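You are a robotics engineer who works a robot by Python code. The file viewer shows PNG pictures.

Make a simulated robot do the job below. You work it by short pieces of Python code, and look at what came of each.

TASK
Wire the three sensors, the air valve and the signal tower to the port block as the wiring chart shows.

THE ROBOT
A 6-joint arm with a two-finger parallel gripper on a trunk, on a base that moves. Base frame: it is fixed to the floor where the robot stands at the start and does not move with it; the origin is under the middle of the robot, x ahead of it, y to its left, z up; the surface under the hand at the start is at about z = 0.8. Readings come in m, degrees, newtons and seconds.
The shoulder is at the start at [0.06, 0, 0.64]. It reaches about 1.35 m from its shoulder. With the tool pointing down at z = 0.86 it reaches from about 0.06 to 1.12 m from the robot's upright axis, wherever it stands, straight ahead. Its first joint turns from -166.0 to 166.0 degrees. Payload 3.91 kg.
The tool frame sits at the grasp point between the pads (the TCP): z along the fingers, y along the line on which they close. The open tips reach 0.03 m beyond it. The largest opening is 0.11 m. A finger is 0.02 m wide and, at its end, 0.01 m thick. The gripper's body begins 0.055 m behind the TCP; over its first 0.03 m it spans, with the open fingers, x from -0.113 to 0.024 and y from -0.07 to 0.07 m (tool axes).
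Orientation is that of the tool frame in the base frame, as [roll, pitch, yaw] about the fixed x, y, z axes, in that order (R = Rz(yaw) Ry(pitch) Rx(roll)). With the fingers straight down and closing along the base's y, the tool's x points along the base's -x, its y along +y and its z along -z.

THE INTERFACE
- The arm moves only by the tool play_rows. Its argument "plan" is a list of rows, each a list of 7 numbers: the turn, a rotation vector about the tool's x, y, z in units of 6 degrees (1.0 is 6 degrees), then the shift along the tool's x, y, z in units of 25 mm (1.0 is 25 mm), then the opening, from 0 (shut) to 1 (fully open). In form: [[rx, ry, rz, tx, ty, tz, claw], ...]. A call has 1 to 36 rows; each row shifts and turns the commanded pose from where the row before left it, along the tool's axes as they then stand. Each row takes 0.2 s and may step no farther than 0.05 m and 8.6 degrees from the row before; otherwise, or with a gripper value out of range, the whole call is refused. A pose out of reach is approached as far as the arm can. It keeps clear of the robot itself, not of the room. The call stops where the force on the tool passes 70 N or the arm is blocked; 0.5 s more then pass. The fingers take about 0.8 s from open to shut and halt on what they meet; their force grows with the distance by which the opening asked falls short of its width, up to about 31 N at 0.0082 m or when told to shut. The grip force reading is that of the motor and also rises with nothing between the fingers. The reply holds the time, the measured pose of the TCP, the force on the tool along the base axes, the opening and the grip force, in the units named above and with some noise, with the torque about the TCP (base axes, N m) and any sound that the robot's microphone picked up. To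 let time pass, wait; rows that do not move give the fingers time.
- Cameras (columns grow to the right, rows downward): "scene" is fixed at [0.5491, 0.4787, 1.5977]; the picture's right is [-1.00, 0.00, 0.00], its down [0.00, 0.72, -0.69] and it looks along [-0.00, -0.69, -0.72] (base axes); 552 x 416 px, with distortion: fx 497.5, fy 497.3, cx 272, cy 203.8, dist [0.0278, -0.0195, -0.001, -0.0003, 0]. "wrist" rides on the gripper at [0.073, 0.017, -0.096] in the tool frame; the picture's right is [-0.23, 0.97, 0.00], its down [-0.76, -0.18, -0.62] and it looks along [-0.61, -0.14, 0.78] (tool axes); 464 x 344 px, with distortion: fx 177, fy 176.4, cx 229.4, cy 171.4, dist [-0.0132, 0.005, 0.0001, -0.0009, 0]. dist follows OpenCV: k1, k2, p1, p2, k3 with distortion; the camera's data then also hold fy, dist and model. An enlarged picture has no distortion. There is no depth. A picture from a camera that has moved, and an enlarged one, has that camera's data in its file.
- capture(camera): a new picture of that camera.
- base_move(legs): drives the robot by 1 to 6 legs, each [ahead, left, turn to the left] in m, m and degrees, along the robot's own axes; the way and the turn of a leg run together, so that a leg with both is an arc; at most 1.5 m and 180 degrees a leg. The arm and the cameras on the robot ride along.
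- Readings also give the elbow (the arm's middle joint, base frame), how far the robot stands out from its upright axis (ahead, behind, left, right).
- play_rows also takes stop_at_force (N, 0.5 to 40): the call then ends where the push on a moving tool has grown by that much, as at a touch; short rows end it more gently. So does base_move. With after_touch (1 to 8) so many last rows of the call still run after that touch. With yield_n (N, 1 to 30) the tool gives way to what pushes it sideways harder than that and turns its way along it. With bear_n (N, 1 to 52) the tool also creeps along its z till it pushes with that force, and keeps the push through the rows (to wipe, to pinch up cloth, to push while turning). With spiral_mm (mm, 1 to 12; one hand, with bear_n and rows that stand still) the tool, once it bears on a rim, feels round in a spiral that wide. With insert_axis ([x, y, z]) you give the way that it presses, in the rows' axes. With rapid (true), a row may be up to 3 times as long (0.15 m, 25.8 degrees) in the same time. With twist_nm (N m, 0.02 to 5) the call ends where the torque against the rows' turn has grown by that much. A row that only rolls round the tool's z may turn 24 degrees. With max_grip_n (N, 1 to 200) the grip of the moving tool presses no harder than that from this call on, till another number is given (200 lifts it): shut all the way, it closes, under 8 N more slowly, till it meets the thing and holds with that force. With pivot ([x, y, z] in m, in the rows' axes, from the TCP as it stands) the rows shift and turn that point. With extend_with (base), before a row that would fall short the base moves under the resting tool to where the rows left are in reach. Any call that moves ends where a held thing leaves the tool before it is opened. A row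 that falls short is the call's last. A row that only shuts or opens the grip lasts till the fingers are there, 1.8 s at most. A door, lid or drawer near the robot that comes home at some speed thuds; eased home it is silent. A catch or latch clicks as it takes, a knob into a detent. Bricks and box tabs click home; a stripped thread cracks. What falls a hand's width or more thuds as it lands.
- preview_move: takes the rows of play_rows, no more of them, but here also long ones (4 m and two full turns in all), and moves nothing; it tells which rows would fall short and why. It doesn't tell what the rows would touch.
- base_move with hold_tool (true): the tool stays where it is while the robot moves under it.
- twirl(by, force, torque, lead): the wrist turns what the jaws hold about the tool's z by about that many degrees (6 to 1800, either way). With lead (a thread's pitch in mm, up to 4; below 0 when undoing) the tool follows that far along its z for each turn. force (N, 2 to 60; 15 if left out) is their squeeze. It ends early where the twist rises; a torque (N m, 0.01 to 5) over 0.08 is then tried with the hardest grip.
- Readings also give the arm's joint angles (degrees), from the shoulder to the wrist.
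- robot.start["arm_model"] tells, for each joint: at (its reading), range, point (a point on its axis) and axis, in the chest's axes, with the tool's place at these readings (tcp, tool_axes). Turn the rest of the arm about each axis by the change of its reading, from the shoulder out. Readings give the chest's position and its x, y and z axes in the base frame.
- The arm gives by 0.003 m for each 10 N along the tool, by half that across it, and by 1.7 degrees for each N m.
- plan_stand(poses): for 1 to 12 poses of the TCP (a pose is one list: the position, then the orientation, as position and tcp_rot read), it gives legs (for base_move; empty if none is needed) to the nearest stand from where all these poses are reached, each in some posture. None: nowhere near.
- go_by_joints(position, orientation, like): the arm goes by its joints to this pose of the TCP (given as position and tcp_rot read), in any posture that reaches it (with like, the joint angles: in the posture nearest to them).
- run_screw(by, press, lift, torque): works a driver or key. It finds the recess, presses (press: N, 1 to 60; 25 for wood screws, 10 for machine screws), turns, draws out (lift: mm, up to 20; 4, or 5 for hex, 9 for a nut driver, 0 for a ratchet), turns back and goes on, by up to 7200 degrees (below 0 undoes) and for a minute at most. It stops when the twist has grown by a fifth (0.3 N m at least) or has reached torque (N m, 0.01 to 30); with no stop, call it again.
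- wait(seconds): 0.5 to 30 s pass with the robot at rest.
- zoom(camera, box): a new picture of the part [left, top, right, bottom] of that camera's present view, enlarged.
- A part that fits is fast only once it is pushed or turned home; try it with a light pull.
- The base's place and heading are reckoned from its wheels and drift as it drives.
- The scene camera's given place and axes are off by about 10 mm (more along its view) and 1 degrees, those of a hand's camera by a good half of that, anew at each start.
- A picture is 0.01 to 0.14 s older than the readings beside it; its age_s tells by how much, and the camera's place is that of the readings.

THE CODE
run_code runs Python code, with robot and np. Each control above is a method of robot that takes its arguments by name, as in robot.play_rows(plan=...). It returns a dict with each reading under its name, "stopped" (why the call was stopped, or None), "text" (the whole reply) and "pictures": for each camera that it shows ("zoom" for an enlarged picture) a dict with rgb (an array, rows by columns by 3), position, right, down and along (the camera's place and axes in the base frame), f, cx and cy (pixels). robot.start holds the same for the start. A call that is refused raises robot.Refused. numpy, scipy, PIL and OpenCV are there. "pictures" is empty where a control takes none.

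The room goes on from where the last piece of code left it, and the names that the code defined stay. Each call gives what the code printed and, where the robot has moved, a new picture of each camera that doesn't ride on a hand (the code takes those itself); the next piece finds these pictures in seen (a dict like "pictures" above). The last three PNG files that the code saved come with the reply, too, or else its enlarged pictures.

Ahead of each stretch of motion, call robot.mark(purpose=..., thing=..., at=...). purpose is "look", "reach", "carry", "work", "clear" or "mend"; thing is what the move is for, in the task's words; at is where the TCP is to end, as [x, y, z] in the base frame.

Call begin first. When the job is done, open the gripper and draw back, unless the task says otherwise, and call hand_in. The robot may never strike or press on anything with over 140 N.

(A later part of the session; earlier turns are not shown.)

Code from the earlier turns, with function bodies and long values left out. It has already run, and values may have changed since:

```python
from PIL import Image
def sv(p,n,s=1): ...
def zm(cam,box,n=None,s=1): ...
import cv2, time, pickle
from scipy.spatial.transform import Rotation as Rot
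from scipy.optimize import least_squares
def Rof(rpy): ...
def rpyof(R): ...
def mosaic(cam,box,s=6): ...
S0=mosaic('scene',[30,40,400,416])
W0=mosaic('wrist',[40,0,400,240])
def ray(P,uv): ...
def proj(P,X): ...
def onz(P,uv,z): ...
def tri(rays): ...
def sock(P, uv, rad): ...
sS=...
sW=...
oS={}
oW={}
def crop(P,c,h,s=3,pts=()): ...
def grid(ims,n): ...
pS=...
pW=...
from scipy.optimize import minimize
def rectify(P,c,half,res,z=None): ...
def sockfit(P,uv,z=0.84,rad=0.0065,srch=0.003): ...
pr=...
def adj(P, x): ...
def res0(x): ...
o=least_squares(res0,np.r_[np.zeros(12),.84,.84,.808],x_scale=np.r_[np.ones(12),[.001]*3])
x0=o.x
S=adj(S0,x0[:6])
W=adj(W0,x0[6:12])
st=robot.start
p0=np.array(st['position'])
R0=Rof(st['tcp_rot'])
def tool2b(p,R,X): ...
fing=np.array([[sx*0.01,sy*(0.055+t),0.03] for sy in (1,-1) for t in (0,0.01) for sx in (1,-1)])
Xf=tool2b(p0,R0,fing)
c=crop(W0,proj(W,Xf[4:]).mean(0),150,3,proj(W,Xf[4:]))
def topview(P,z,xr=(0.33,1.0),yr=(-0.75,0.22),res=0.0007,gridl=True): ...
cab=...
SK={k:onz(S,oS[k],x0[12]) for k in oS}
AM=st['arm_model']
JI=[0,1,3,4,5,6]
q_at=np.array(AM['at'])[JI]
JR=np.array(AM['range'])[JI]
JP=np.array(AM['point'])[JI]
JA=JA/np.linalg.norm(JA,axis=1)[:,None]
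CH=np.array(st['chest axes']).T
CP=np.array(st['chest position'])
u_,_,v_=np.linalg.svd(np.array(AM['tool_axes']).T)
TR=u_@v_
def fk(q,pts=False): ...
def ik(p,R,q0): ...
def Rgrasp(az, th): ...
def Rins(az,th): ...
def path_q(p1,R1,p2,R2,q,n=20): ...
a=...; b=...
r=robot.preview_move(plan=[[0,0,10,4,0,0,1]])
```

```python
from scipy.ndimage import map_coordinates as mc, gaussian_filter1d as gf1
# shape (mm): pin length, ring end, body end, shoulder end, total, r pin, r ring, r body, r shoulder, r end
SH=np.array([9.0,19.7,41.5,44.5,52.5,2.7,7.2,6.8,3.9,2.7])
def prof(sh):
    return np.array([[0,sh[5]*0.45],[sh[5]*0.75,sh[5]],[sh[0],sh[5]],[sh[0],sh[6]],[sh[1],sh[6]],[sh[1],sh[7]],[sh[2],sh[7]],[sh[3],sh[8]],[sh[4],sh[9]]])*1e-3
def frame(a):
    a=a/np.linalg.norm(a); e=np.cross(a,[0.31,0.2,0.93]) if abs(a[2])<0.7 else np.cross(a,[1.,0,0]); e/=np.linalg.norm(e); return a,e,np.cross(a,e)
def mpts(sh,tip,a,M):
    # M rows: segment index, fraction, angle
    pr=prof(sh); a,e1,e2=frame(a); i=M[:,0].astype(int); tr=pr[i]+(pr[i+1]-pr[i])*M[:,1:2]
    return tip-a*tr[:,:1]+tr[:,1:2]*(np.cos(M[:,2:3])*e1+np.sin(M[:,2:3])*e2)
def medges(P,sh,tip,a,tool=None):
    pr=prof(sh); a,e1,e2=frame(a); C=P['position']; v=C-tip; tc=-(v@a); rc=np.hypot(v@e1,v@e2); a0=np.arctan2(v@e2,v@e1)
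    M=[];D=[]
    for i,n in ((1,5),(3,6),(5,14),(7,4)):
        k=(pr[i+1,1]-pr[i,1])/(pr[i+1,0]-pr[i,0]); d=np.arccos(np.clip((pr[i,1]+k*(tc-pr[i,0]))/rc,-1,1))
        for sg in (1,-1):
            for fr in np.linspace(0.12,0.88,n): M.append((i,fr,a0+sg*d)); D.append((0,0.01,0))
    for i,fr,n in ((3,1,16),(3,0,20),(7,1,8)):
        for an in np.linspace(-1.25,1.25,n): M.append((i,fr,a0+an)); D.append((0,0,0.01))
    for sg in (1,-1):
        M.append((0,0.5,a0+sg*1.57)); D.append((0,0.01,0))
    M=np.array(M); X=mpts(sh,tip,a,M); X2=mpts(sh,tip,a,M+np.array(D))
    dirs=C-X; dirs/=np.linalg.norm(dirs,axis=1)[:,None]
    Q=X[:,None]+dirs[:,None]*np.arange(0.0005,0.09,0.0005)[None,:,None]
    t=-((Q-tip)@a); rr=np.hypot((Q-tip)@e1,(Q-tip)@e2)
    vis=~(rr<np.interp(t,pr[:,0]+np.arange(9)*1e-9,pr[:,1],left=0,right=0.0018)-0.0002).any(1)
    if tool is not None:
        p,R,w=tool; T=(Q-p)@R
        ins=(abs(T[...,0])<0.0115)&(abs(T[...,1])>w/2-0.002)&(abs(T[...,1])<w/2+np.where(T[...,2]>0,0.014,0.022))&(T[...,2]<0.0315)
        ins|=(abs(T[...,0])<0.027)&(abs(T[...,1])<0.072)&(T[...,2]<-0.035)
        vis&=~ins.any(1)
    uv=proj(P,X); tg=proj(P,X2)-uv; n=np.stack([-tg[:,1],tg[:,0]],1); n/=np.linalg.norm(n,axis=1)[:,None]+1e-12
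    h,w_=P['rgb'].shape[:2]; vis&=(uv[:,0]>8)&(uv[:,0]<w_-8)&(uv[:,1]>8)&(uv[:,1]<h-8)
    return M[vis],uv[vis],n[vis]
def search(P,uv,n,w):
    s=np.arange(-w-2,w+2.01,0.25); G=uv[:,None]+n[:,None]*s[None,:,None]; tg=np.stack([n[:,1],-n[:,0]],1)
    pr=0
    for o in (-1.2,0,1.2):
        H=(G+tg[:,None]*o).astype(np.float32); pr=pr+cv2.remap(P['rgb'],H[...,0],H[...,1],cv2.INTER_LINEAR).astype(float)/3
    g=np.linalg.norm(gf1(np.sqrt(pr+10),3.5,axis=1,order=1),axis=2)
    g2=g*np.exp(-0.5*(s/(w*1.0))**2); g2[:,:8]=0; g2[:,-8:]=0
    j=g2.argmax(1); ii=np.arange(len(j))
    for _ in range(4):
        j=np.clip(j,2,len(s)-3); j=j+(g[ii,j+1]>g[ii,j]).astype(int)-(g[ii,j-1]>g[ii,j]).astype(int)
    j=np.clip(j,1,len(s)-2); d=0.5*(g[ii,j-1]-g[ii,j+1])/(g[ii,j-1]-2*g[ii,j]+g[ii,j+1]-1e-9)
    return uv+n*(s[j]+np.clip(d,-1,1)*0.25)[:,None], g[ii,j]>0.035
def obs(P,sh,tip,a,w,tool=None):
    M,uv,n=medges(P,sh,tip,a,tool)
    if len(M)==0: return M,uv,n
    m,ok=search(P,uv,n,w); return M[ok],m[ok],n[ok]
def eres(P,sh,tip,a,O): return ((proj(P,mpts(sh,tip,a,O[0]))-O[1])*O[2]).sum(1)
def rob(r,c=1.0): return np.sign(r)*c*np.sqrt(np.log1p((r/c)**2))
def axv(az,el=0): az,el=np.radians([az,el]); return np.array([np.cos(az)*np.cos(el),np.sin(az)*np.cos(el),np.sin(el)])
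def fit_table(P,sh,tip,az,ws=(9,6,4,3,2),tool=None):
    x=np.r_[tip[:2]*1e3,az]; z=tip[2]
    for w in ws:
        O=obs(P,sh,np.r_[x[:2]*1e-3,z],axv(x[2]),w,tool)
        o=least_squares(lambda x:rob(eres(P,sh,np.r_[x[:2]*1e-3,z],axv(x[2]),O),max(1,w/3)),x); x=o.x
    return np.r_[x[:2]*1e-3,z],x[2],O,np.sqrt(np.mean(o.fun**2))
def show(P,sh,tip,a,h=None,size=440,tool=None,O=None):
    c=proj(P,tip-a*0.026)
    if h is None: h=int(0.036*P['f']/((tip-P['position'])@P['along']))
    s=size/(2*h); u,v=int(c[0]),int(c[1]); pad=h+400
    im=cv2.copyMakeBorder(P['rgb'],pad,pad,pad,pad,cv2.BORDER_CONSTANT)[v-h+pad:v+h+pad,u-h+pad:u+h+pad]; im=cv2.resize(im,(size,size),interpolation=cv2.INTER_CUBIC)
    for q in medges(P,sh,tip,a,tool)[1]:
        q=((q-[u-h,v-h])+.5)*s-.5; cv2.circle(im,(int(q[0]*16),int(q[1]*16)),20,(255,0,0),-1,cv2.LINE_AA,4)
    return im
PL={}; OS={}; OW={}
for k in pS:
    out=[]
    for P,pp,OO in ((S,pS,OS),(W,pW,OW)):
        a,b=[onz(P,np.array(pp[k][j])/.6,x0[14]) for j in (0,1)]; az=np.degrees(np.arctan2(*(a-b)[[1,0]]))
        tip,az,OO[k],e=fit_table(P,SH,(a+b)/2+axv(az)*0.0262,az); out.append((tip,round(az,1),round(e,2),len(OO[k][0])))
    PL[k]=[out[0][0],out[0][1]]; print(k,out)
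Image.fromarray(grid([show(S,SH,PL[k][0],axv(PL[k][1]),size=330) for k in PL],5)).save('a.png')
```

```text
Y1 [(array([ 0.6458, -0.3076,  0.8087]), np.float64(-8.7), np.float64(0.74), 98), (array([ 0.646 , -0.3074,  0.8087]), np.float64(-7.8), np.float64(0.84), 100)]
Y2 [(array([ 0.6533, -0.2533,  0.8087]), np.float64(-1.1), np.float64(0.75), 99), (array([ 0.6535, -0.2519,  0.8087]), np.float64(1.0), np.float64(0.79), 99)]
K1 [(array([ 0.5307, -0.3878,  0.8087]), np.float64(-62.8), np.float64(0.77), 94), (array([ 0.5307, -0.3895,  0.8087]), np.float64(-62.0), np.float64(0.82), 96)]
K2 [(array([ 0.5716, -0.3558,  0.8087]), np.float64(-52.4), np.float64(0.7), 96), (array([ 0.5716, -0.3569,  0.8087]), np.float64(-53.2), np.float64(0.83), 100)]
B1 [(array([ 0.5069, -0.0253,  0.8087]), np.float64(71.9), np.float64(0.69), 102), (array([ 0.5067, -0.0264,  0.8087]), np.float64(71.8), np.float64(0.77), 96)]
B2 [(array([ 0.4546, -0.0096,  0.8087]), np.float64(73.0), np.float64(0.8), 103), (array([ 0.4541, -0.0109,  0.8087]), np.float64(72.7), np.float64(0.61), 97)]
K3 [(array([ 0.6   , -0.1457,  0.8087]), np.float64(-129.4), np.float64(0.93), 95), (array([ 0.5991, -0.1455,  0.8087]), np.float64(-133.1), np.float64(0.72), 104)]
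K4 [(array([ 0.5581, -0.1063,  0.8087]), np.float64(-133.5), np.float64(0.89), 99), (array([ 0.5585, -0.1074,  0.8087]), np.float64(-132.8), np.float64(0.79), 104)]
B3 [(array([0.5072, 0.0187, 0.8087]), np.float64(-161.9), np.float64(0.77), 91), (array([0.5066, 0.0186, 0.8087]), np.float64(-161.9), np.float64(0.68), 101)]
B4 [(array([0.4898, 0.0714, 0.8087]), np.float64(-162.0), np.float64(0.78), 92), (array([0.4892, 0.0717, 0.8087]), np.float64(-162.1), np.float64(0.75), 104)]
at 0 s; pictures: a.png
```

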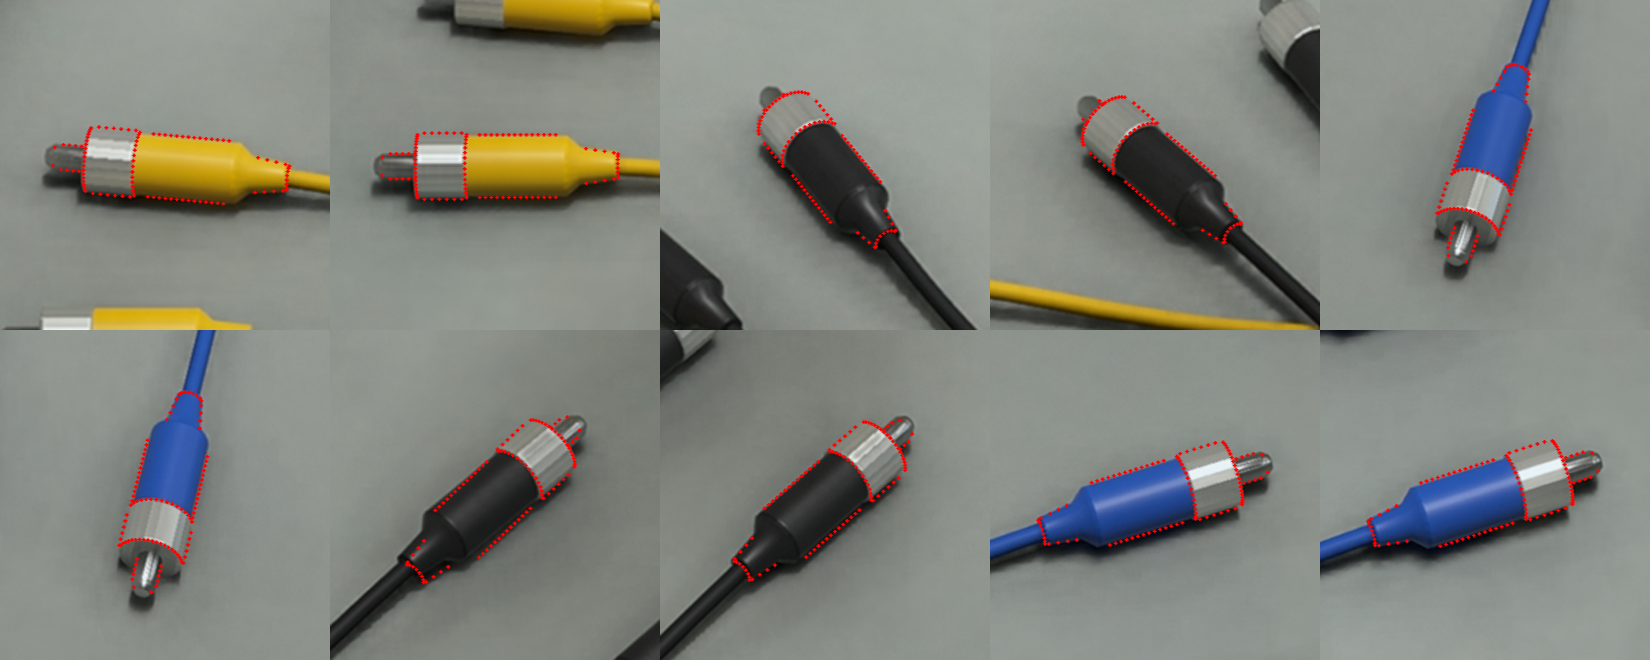

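```python
def camR(P): return np.stack([P['right'],P['down'],P['along']],1)
def orth(M): u,_,v=np.linalg.svd(M); return u@v
MR=orth(np.diag([-1.,1,-1])@camR(W0)); MP=np.array([0.073,0.017,-0.096]); print(MR.T)
def wcam(P,p,R,xm):
    Q=dict(P); C=R@Rot.from_rotvec(np.radians(xm[:3])).as_matrix()@MR
    Q['right'],Q['down'],Q['along']=C.T; Q['position']=p+R@(MP+np.asarray(xm[3:6])*1e-3); return Q
def dpose(p,R,d): return p+np.asarray(d[3:6])*1e-3,Rot.from_rotvec(np.radians(d[:3])).as_matrix()@R
pc0=np.array([0.5123,-0.2003,1.1520]); Rc0=np.diag([-1.,1,-1])
FC=[((0.01,0.055,0.03),(1559.2,731.8)),((-0.01,0.055,0.03),(1556.8,867.2)),((0.01,-0.055,0.03),(727.6,904.4)),((-0.01,-0.055,0.03),(788.6,1013.5))]
class Pz:
    def __init__(s): s.v={}
    def pack(s,keys): return np.concatenate([np.atleast_1d(s.v[k]) for k in keys]).astype(float)
    def unpack(s,keys,x):
        d=dict(s.v); i=0
        for k in keys: n=np.size(s.v[k]); d[k]=x[i:i+n].copy(); i+=n
        return d
Z=Pz(); Z.v.update(sc=x0[:6].copy(),wm=np.zeros(6),zs=np.array([847.7]),zp=np.array([808.7]),sh=SH.copy(),d0=np.zeros(6))
Z.v['wm']=np.r_[Rc0.T@x0[6:9],Rc0.T@(W['position']-pc0)*1e3-MP*1e3]
for k in SK: Z.v['s_'+k]=SK[k][:2]*1e3
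for k in PL: Z.v['p_'+k]=np.r_[PL[k][0][:2]*1e3,PL[k][1]]
VIEWS=[dict(P=S0,cam='scene',sock=oS,plugs=list(PL),O={}),dict(P=W0,cam='wrist',p=pc0,R=Rc0,d='d0',sock=oW,plugs=list(PL),O={})]
def vcam(V,v):
    if V['cam']=='scene': return adj(V['P'],v['sc'])
    return wcam(V['P'],*dpose(V['p'],V['R'],v[V['d']]),v['wm'])
def plugpose(v,k): x=v['p_'+k]; return np.r_[x[:2],v['zp']]*1e-3,axv(x[2])
def sockp(v,k): return np.r_[v['s_'+k],v['zs']]*1e-3
EXTRA=[]
def allres(v):
    r=[v['sc'][:3]/1.0,v['sc'][3:]/10,v['wm'][:3]/0.55,v['wm'][3:]/5.5,(v['zp']-808)/20,(v['sh']-SH)/1.0]
    for k in v:
        if k[0]=='d': r.append(v[k]/np.array([.12,.12,.12,.7,.7,.7]))
    for V in VIEWS:
        P=vcam(V,v)
        for k,u in V['sock'].items(): r.append(rob((proj(P,sockp(v,k))-u)/0.4,3))
        for k,O in V['O'].items():
            if len(O[0]): r.append(rob(eres(P,v['sh'],*plugpose(v,k),O),1.0)/2.5)
    Pw=wcam(W0,np.zeros(3),np.eye(3),v['wm'])
    for X,u in FC: r.append((proj(Pw,X)-u)/3.0)
    for f in EXTRA: r.append(f(v))
    return np.concatenate(r)
def ba(ws=(4,3,2),fixed=()):
    keys=[k for k in Z.v if k not in fixed]
    for w in ws:
        for V in VIEWS:
            P=vcam(V,Z.v); V['O']={k:obs(P,Z.v['sh'],*plugpose(Z.v,k),w,V.get('tool')) for k in V['plugs']}
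        o=least_squares(lambda x:allres(Z.unpack(keys,x)),Z.pack(keys),x_scale='jac',max_nfev=12); Z.v=Z.unpack(keys,o.x)
    sd=Z.unpack(keys,np.sqrt(np.diag(np.linalg.pinv(o.jac.T@o.jac))))
    print('cost',o.cost,len(o.fun))
    for k in keys:
        if k[:2] not in ('s_','p_'): print(k,Z.v[k].round(2),sd[k].round(2))
    return sd
t0=time.time(); sd=ba((6,4,3,2)); print(time.time()-t0)
for k in Z.v:
    if k[:2] in ('s_','p_'): print(k,Z.v[k].round(1),sd[k].round(1))
Pw=wcam(W0,np.zeros(3),np.eye(3),Z.v['wm']); print([proj(Pw,X)-u for X,u in FC])
S=vcam(VIEWS[0],Z.v); W=vcam(VIEWS[1],Z.v)
print([(proj(S,sockp(Z.v,k))-oS[k]).round(1) for k in oS]); print([(proj(W,sockp(Z.v,k))-oW[k]).round(1) for k in oW])
Xf=tool2b(pc0,Rc0,fing)
Image.fromarray(grid([show(S,Z.v['sh'],*plugpose(Z.v,k),size=330) for k in PL]+[show(W,Z.v['sh'],*plugpose(Z.v,k),size=330) for k in PL],5)).save('a.png')
Image.fromarray(crop(S0,proj(S,Xf).mean(0),200,2,proj(S,Xf))).save('b.png')
```

```text
[[-0.2277  0.9737 -0.001 ]
 [-0.7609 -0.1786 -0.6238]
 [-0.6076 -0.1413  0.7816]]
cost 47.7830679817059 2076
sc [-0.25 -0.75  0.37 11.47 -4.34 -5.81] [0.05 0.1  0.24 3.32 6.9  3.81]
wm [-0.08  0.19 -0.3  -0.86 -0.9   1.84] [0.13 0.14 0.21 0.43 0.53 0.5 ]
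zs [846.93] [4.29]
zp [809.26] [4.67]
sh [ 9.52 20.48 41.5  44.51 52.86  2.71  6.72  6.44  4.02  2.96] [0.25 0.3  1.   0.99 0.56 0.07 0.09 0.08 0.21 0.11]
d0 [ 0.    0.02  0.01 -0.06  0.02  0.03] [0.12 0.12 0.12 0.7  0.7  0.7 ]
19.675128936767578
s_photo [842.9  30.5] [4.4 2.7]
s_gate [818.2 -44.8] [4.1 2. ]
s_valve [ 793.5 -120.2] [3.8 1.5]
s_IN1 [ 779.  -203.2] [3.6 1.3]
s_IN2 [ 766.  -242.7] [3.5 1.4]
s_IN3 [ 753.  -282.3] [3.4 1.6]
s_SAFE [ 740.1 -321.9] [3.3 1.9]
s_OUT1 [ 727.1 -361.6] [3.2 2.2]
s_OUT2 [ 714.1 -401.2] [3.1 2.6]
s_OUT3 [ 701.1 -440.8] [3. 3.]
s_metal [ 659.2 -530.3] [2.8 3.8]
s_tower [ 631.4 -615. ] [2.8 4.7]
p_Y1 [ 649.  -308.4   -7.7] [2.4 1.7 0.6]
p_Y2 [ 656.2 -254.2   -0.3] [2.4 1.3 0.6]
p_K1 [ 534.1 -391.2  -61.7] [1.5 2.3 0.5]
p_K2 [ 574.9 -358.6  -52.5] [1.8 2.  0.5]
p_B1 [508.5 -28.4  72. ] [1.3 1.7 0.4]
p_B2 [455.7 -13.2  73.1] [1.2 1.9 0.4]
p_K3 [ 600.4 -147.8 -132.8] [1.9 1.  0.4]
p_K4 [ 559.6 -109.9 -132.8] [1.6 1.1 0.4]
p_B3 [ 507.5   15.2 -161.5] [1.4 2.2 0.4]
p_B4 [ 489.9   67.9 -161.5] [1.5 2.7 0.4]
[array([-0.3118, -2.1375]), array([-0.6687,  2.4744]), array([ 0.1657, -2.0121]), array([0.8846, 2.0945])]
[array([-0.,  0.]), array([0.1, 0.1]), array([ 0.1, -0. ]), array([-0.1,  0.1]), array([-0.1, -0. ]), array([-0.1, -0. ]), array([-0. , -0.1]), array([-0., -0.]), array([0.1, 0.1]), array([ 0., -0.]), array([0.1, 0. ]), array([ 0.1, -0. ])]
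[array([-0. ,  0.1]), array([0.1, 0.2]), array([-0.1, -0.1]), array([-0. , -0.1]), array([-0. , -0.1]), array([ 0.1, -0.1]), array([ 0., -0.]), array([-0. ,  0.1]), array([0. , 0.1]), array([0. , 0.1])]
at 0 s; pictures: a.png, b.png
```

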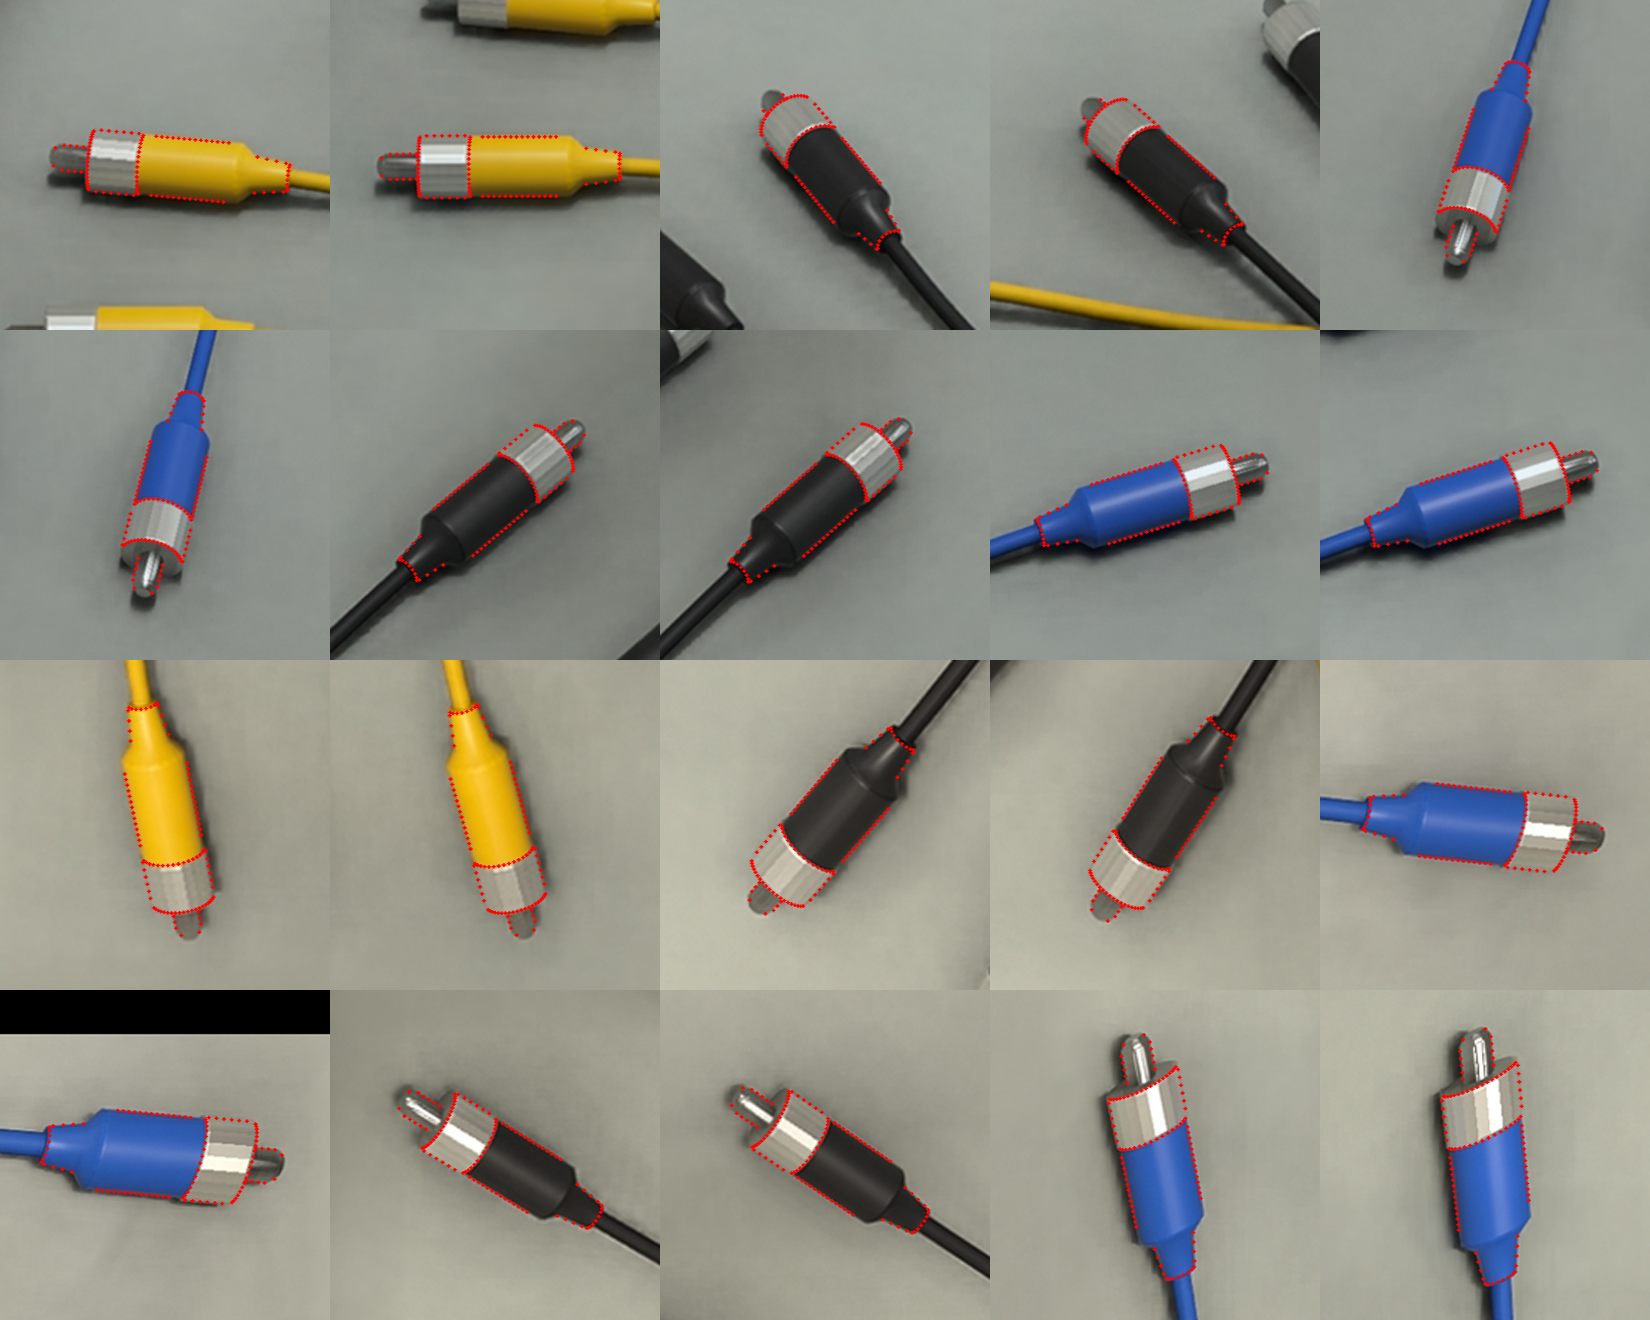

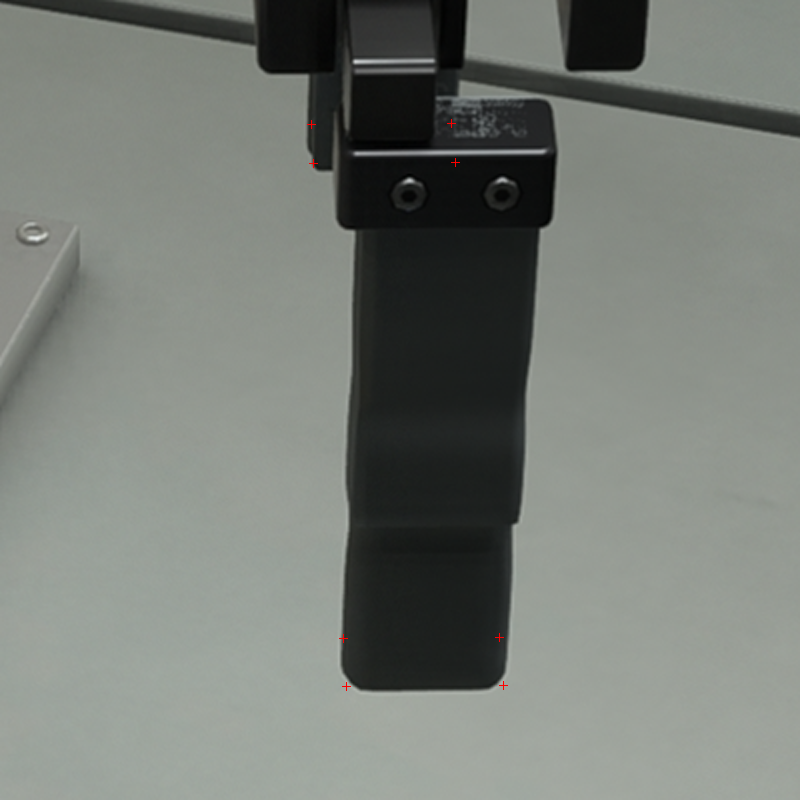

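```python
from scipy.interpolate import CubicSpline, PchipInterpolator
class St: pass
C=St(); C.p=pc0.copy(); C.R=Rc0.copy(); C.g=1.0; C.q=ik(C.p,C.R,q_at)[0]; C.log=[]
TH=30
def graspoff(th=TH,h=0.0055,t=0.035):
    c,s=np.cos(np.radians(th)),np.sin(np.radians(th)); a=np.array([c,0,s]); u=np.array([s,0,-c])
    return np.array([-0.01,0,0.03])+h*u+t*a,a
HP={'finger':[[x,y,0.03] for x in(-.01,.01) for y in(-.028,.028)],'body':[[x,y,z] for x in(-.024,.024) for y in(-.07,.07) for z in(-.055,-.085)],
    'copper':[[x,y,z] for x in(-.113,-.07) for y in(-.05,.05) for z in(-.055,-.14)],'cam':[[x,y,z] for x in(.055,.1) for y in(-.005,.04) for z in(-.08,-.125)]}
def dense_joint(qs,n=200,ts=None):
    qs=np.array(qs)
    if ts is None:
        F=[fk(q) for q in qs]
        d=[max(np.linalg.norm(F[i+1][0]-F[i][0])/0.045,np.degrees(Rot.from_matrix(F[i][1].T@F[i+1][1]).magnitude())/8,0.3) for i in range(len(qs)-1)]; ts=np.r_[0,np.cumsum(d)]
    sp=PchipInterpolator(ts,qs) if len(qs)>2 else CubicSpline(ts,qs)
    return [fk(q) for q in sp(np.linspace(0,ts[-1],n))]
def dense_mixed(ctrl,q1,q2,n=200,ease=(0.0,1.0)):
    # Bezier for the TCP; orientation from the joint blend
    ctrl=np.array(ctrl,float); m=len(ctrl)-1; from math import comb
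    out=[]
    for s in np.linspace(0,1,n):
        p=sum(comb(m,i)*s**i*(1-s)**(m-i)*ctrl[i] for i in range(m+1))
        w=np.clip((s-ease[0])/(ease[1]-ease[0]),0,1); w=0.5*w+0.5*w*w*(3-2*w)
        out.append((p,fk(q1+(q2-q1)*w)[1]))
    return out
def sample(D,vp=0.04,vr=8.0,nmin=2,ramp=1.5):
    P=np.array([d[0] for d in D]); RR=Rot.from_matrix(np.array([d[1] for d in D]))
    ds=np.maximum(np.linalg.norm(np.diff(P,axis=0),axis=1)/vp,np.degrees((RR[:-1].inv()*RR[1:]).magnitude())/vr)+1e-9
    s=np.r_[0,np.cumsum(ds)]; N=max(nmin,int(np.ceil(s[-1]+ramp)))
    while True:
        t=np.arange(N)+0.5; v=np.minimum(1,np.minimum(t,N-t)/(ramp+1e-6))
        if v.max()*s[-1]/v.sum()<=1.02: break
        N+=1
    u=np.cumsum(v)/v.sum()*s[-1]; u[-1]=s[-1]
    from scipy.spatial.transform import Slerp
    Rs=Slerp(s,RR)(np.clip(u,0,s[-1])).as_matrix(); Ps=np.stack([np.interp(u,s,P[:,i]) for i in range(3)],1)
    return list(zip(Ps,Rs))
def torows(poses,g):
    p,R=C.p,C.R; rows=[]; g=np.broadcast_to(g,len(poses))
    for (p2,R2),gg in zip(poses,g):
        rows.append([float(v) for v in np.r_[np.degrees(Rot.from_matrix(R.T@R2).as_rotvec())/6,R.T@(p2-p)/0.025,gg]]); p,R=p2,R2
    return rows
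def check(poses,verbose=False):
    q=C.q.copy(); Q=[q]; low={k:9 for k in HP}
    for p,R in poses:
        q,e=ik(p,R,q); Q.append(q)
        for k in HP: low[k]=min(low[k],tool2b(p,R,HP[k])[:,2].min())
        if verbose: print(p.round(3),q.round(0),{k:round(tool2b(p,R,HP[k])[:,2].min(),3) for k in HP})
    Q=np.array(Q); ok=(Q>JR[:,0]+2).all() and (Q<JR[:,1]-2).all()
    print('rows',len(poses),'limits ok',ok,'max dq',np.abs(np.diff(Q,axis=0)).max(0).round(0),'min|q5|',np.abs(Q[:,4]).min().round(0),'end q',Q[-1].round(0),'lowest',{k:round(float(v),4) for k,v in low.items()})
    return ok,Q[-1]
def after(r,tag=''):
    pm=np.array(r['position']); Rm=Rof(r['tcp_rot']); C.last=r; C.q=ik(C.p,C.R,np.array(r['joint angles'])[JI])[0]
    dp=(pm-C.p)*1e3; dr=np.degrees(Rot.from_matrix(Rm@C.R.T).as_rotvec()); C.log.append((tag,C.p.copy(),C.R.copy(),r))
    print(tag,'t',r['clock'],'stopped',r['stopped'],'pos',pm,'meas-cmd mm',dp.round(1),'deg',dr.round(2),'F',r['ft_force'],'T',r['ft_torque'],'w',r['gripper_width'],r['gripper_force'],'q',r['joint angles'])
    known={'stopped','text','clock','position','tcp_rot','ft_force','ft_torque','gripper_width','gripper_force','joint angles','elbow','robot x, y, heading','stands out','chest position','chest axes','pictures'}
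    ex={k:r[k] for k in r if k not in known}
    if ex: print('   ',ex)
def play(poses,g=None,tag='',**kw):
    if g is None: g=C.g
    g=np.broadcast_to(g,len(poses))
    for i in range(0,len(poses),36):
        ps=poses[i:i+36]; r=robot.play_rows(plan=torows(ps,g[i:i+36]),**kw); C.g=float(g[i:i+36][-1])
        if r['stopped'] or 'bear_n' in kw: C.p=np.array(r['position']); C.R=Rof(r['tcp_rot'])
        else: C.p,C.R=ps[-1][0].copy(),ps[-1][1].copy()
        after(r,tag)
        if r['stopped']: break
    return r
def gramp(n,g0,g1,a=0.1,b=0.8): return g0+(g1-g0)*np.clip(((np.arange(n)+1)/n-a)/(b-a),0,1)
def grasp_pose(tip,az,**kw):
    R=Rgrasp(az,kw.get('th',TH)); return tip-R@graspoff(**kw)[0],R
tip,a=plugpose(Z.v,'B2'); pg,Rg=grasp_pose(tip,Z.v['p_B2'][2]); pre=pg-Rg[:,2]*0.05
q2=path_q(C.p,C.R,pre,Rg,C.q)[0]
D=dense_mixed([C.p,C.p*0.5+pre*0.5+[0,0,0.05],pre-Rg[:,2]*0.06,pre],C.q,q2); ps=sample(D); ok,_=check(ps)
print(robot.preview_move(plan=torows(ps,1.0))['text'])
if ok:
    robot.mark(purpose='reach',thing='first plug of the blue lead for the signal tower',at=pg.tolist())
    r=play(ps,gramp(len(ps),1,0.3),'pre B2'); print(r['pictures'].keys())
    w=robot.capture(camera='wrist')['pictures']['wrist']; sv(w,'a.png',2)
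    print(Rof(r['tcp_rot']).T@(w['position']-r['position']), C.R.T@(w['position']-C.p), np.degrees(Rot.from_matrix(orth(camR(w))@MR.T@C.R.T).as_rotvec()))
```

```text
rows 16 limits ok True max dq [0. 2. 5. 2. 2. 8.] min|q5| 76.0 end q [ 27. -18. 130.  31.  76.  70.] lowest {'finger': 0.8471, 'body': 0.9137, 'copper': 0.8692, 'cam': 0.9748}
every row is in reach
pre B2 t 4.2 stopped None pos [ 0.4351 -0.0758  0.8776] meas-cmd mm [-1.4  0.9 -0.4] deg [-0.05  0.19  0.18] F [0.2, -0.8, 0.1] T [0.01, 0.0, 0.0] w 0.0328 0.1 q [26.6, -17.9, 0.0, 129.8, 30.3, 76.0, 70.6]
    {"joints allow a turn about the tool's z of": [100.0, -240.0]}
dict_keys([])
[ 0.0731  0.0185 -0.096 ] [ 0.0735  0.0172 -0.0952] [-0.0713  0.1964  0.3523]
at 4 s; pictures: scene, a.png
```

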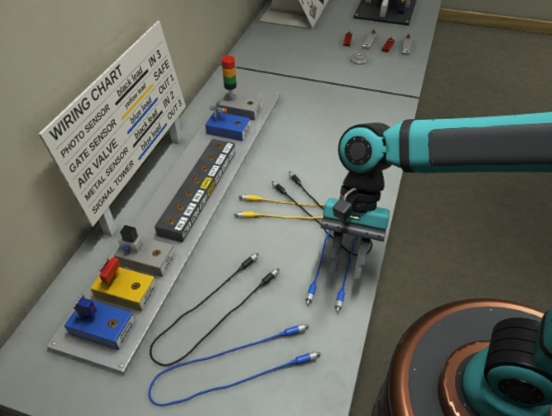

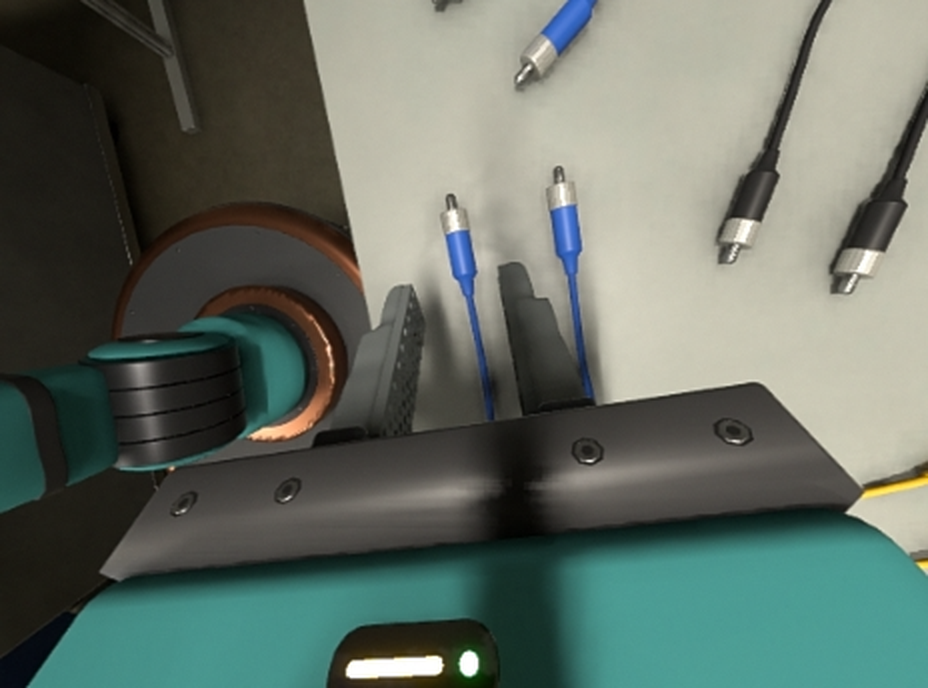

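```python
W1=mosaic('wrist',[200,0,464,170]); sv(W1,'a.png',0.7)
Z.v['d1']=np.zeros(6)
V=dict(P=W1,cam='wrist',p=C.p.copy(),R=C.R.copy(),d='d1',sock={},plugs=['B1','B2','B3','K3','K4'],O={},tool=(C.p.copy(),C.R.copy(),0.033)); VIEWS.append(V)
P=vcam(V,Z.v)
ims=[show(P,Z.v['sh'],*plugpose(Z.v,k),size=330) for k in V['plugs']]
for k in V['plugs']:
    t,a=plugpose(Z.v,k); f=fit_table(P,Z.v['sh'],t,Z.v['p_'+k][2],ws=(16,12,9,6,4,3,2)); print(k,((f[0]-t)*1e3).round(1),f[1]-Z.v['p_'+k][2],f[3])
    ims.append(show(P,Z.v['sh'],f[0],axv(f[1]),size=330))
Image.fromarray(grid(ims,5)).save('b.png')
S1=zm('scene',[305,190,397,300],'c.png',1.5)
```

```text
B1 [-0.6  0.4  0. ] -0.06401878122989046 0.7442448481818317
B2 [0.3 0.2 0. ] 0.3471175562512343 0.7382188198591251
B3 [-0.6 -0.8  0. ] -0.010346407776552269 0.4998078643435825
K3 [-2.3  1.4  0. ] -0.5828549216915349 0.5481667759664143
K4 [-1.7  1.1  0. ] -0.4567031248320177 0.5352990686598394
at 4 s; pictures: a.png, b.png, c.png
```

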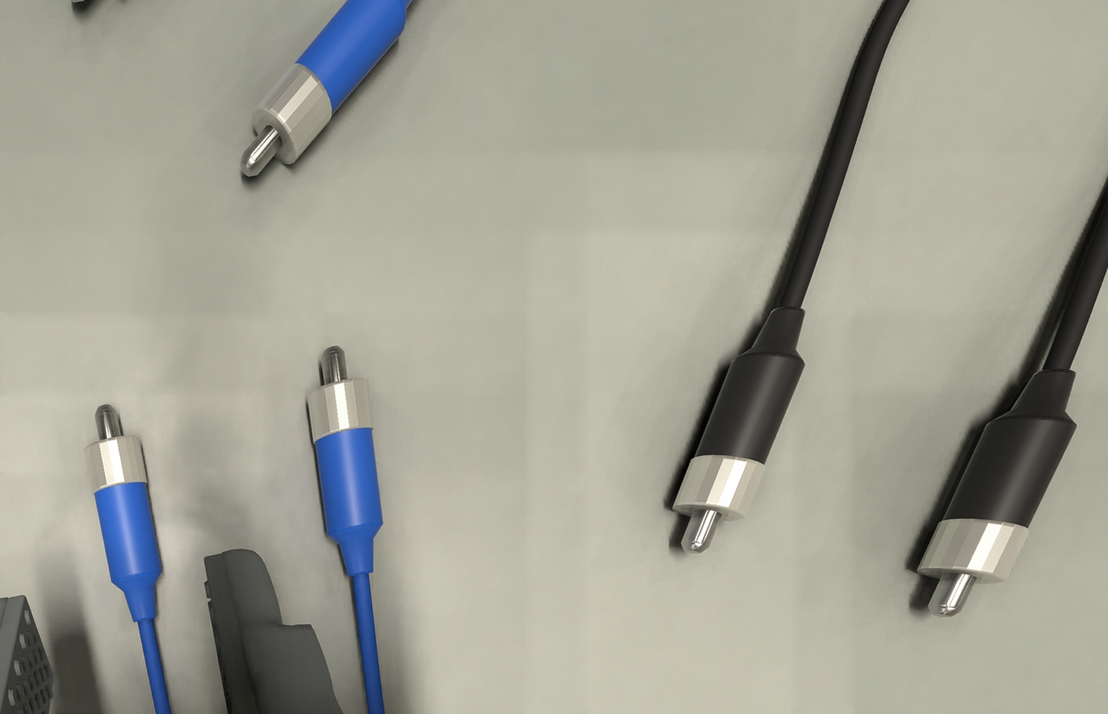

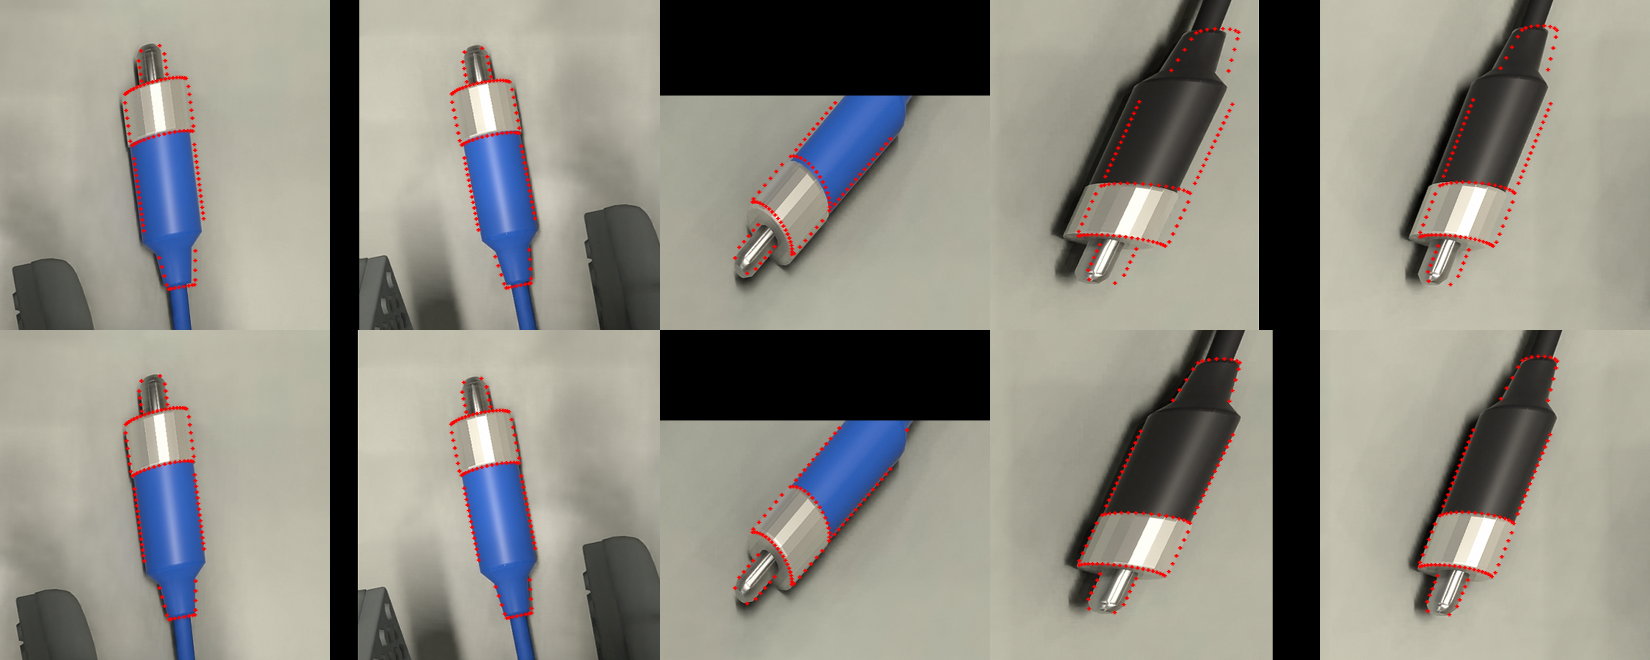

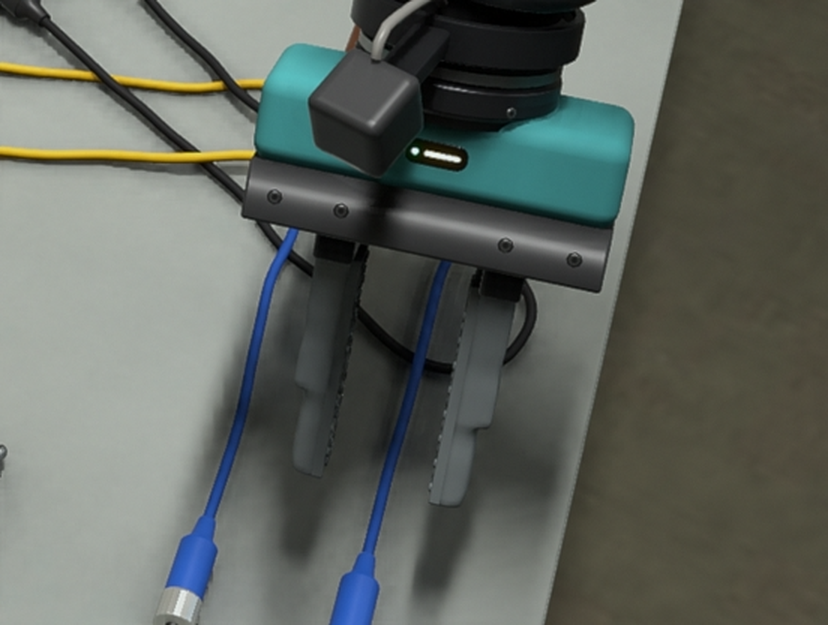

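```python
sd=ba((16,10,6,3,2))
S=vcam(VIEWS[0],Z.v)
WS=[mosaic('wrist',[c[0]-38,c[1]-28,c[0]+39,c[1]+29]) for c in ((366,215),(293,226),(143,245),(91,251))]
S1=zm('scene',[310,205,402,274])
S1c=adj(S1,Z.v['sc'])
Image.fromarray(grid([cv2.resize(w['rgb'],None,fx=1.5,fy=1.5) for w in WS],2)).save('a.png'); sv(S1,'b.png',3)
```

```text
cost 67.8083225675875 2577
sc [-0.27 -0.74  0.27 13.69  1.85 -2.95] [0.05 0.09 0.18 2.41 2.25 2.06]
wm [ 0.02  0.19 -0.23 -0.84 -0.57  1.88] [0.1  0.11 0.17 0.38 0.38 0.48]
zs [842.68] [1.31]
zp [804.65] [1.38]
sh [ 9.58 20.69 41.5  44.54 53.49  2.71  6.91  6.56  4.18  3.03] [0.16 0.17 1.   0.99 0.25 0.04 0.05 0.03 0.17 0.08]
d0 [ 0.06  0.03 -0.02 -0.19 -0.12 -0.24] [0.1  0.1  0.09 0.58 0.58 0.66]
d1 [0.   0.04 0.06 0.12 0.11 0.26] [0.1  0.11 0.09 0.57 0.57 0.66]
at 4 s; pictures: a.png, b.png
```

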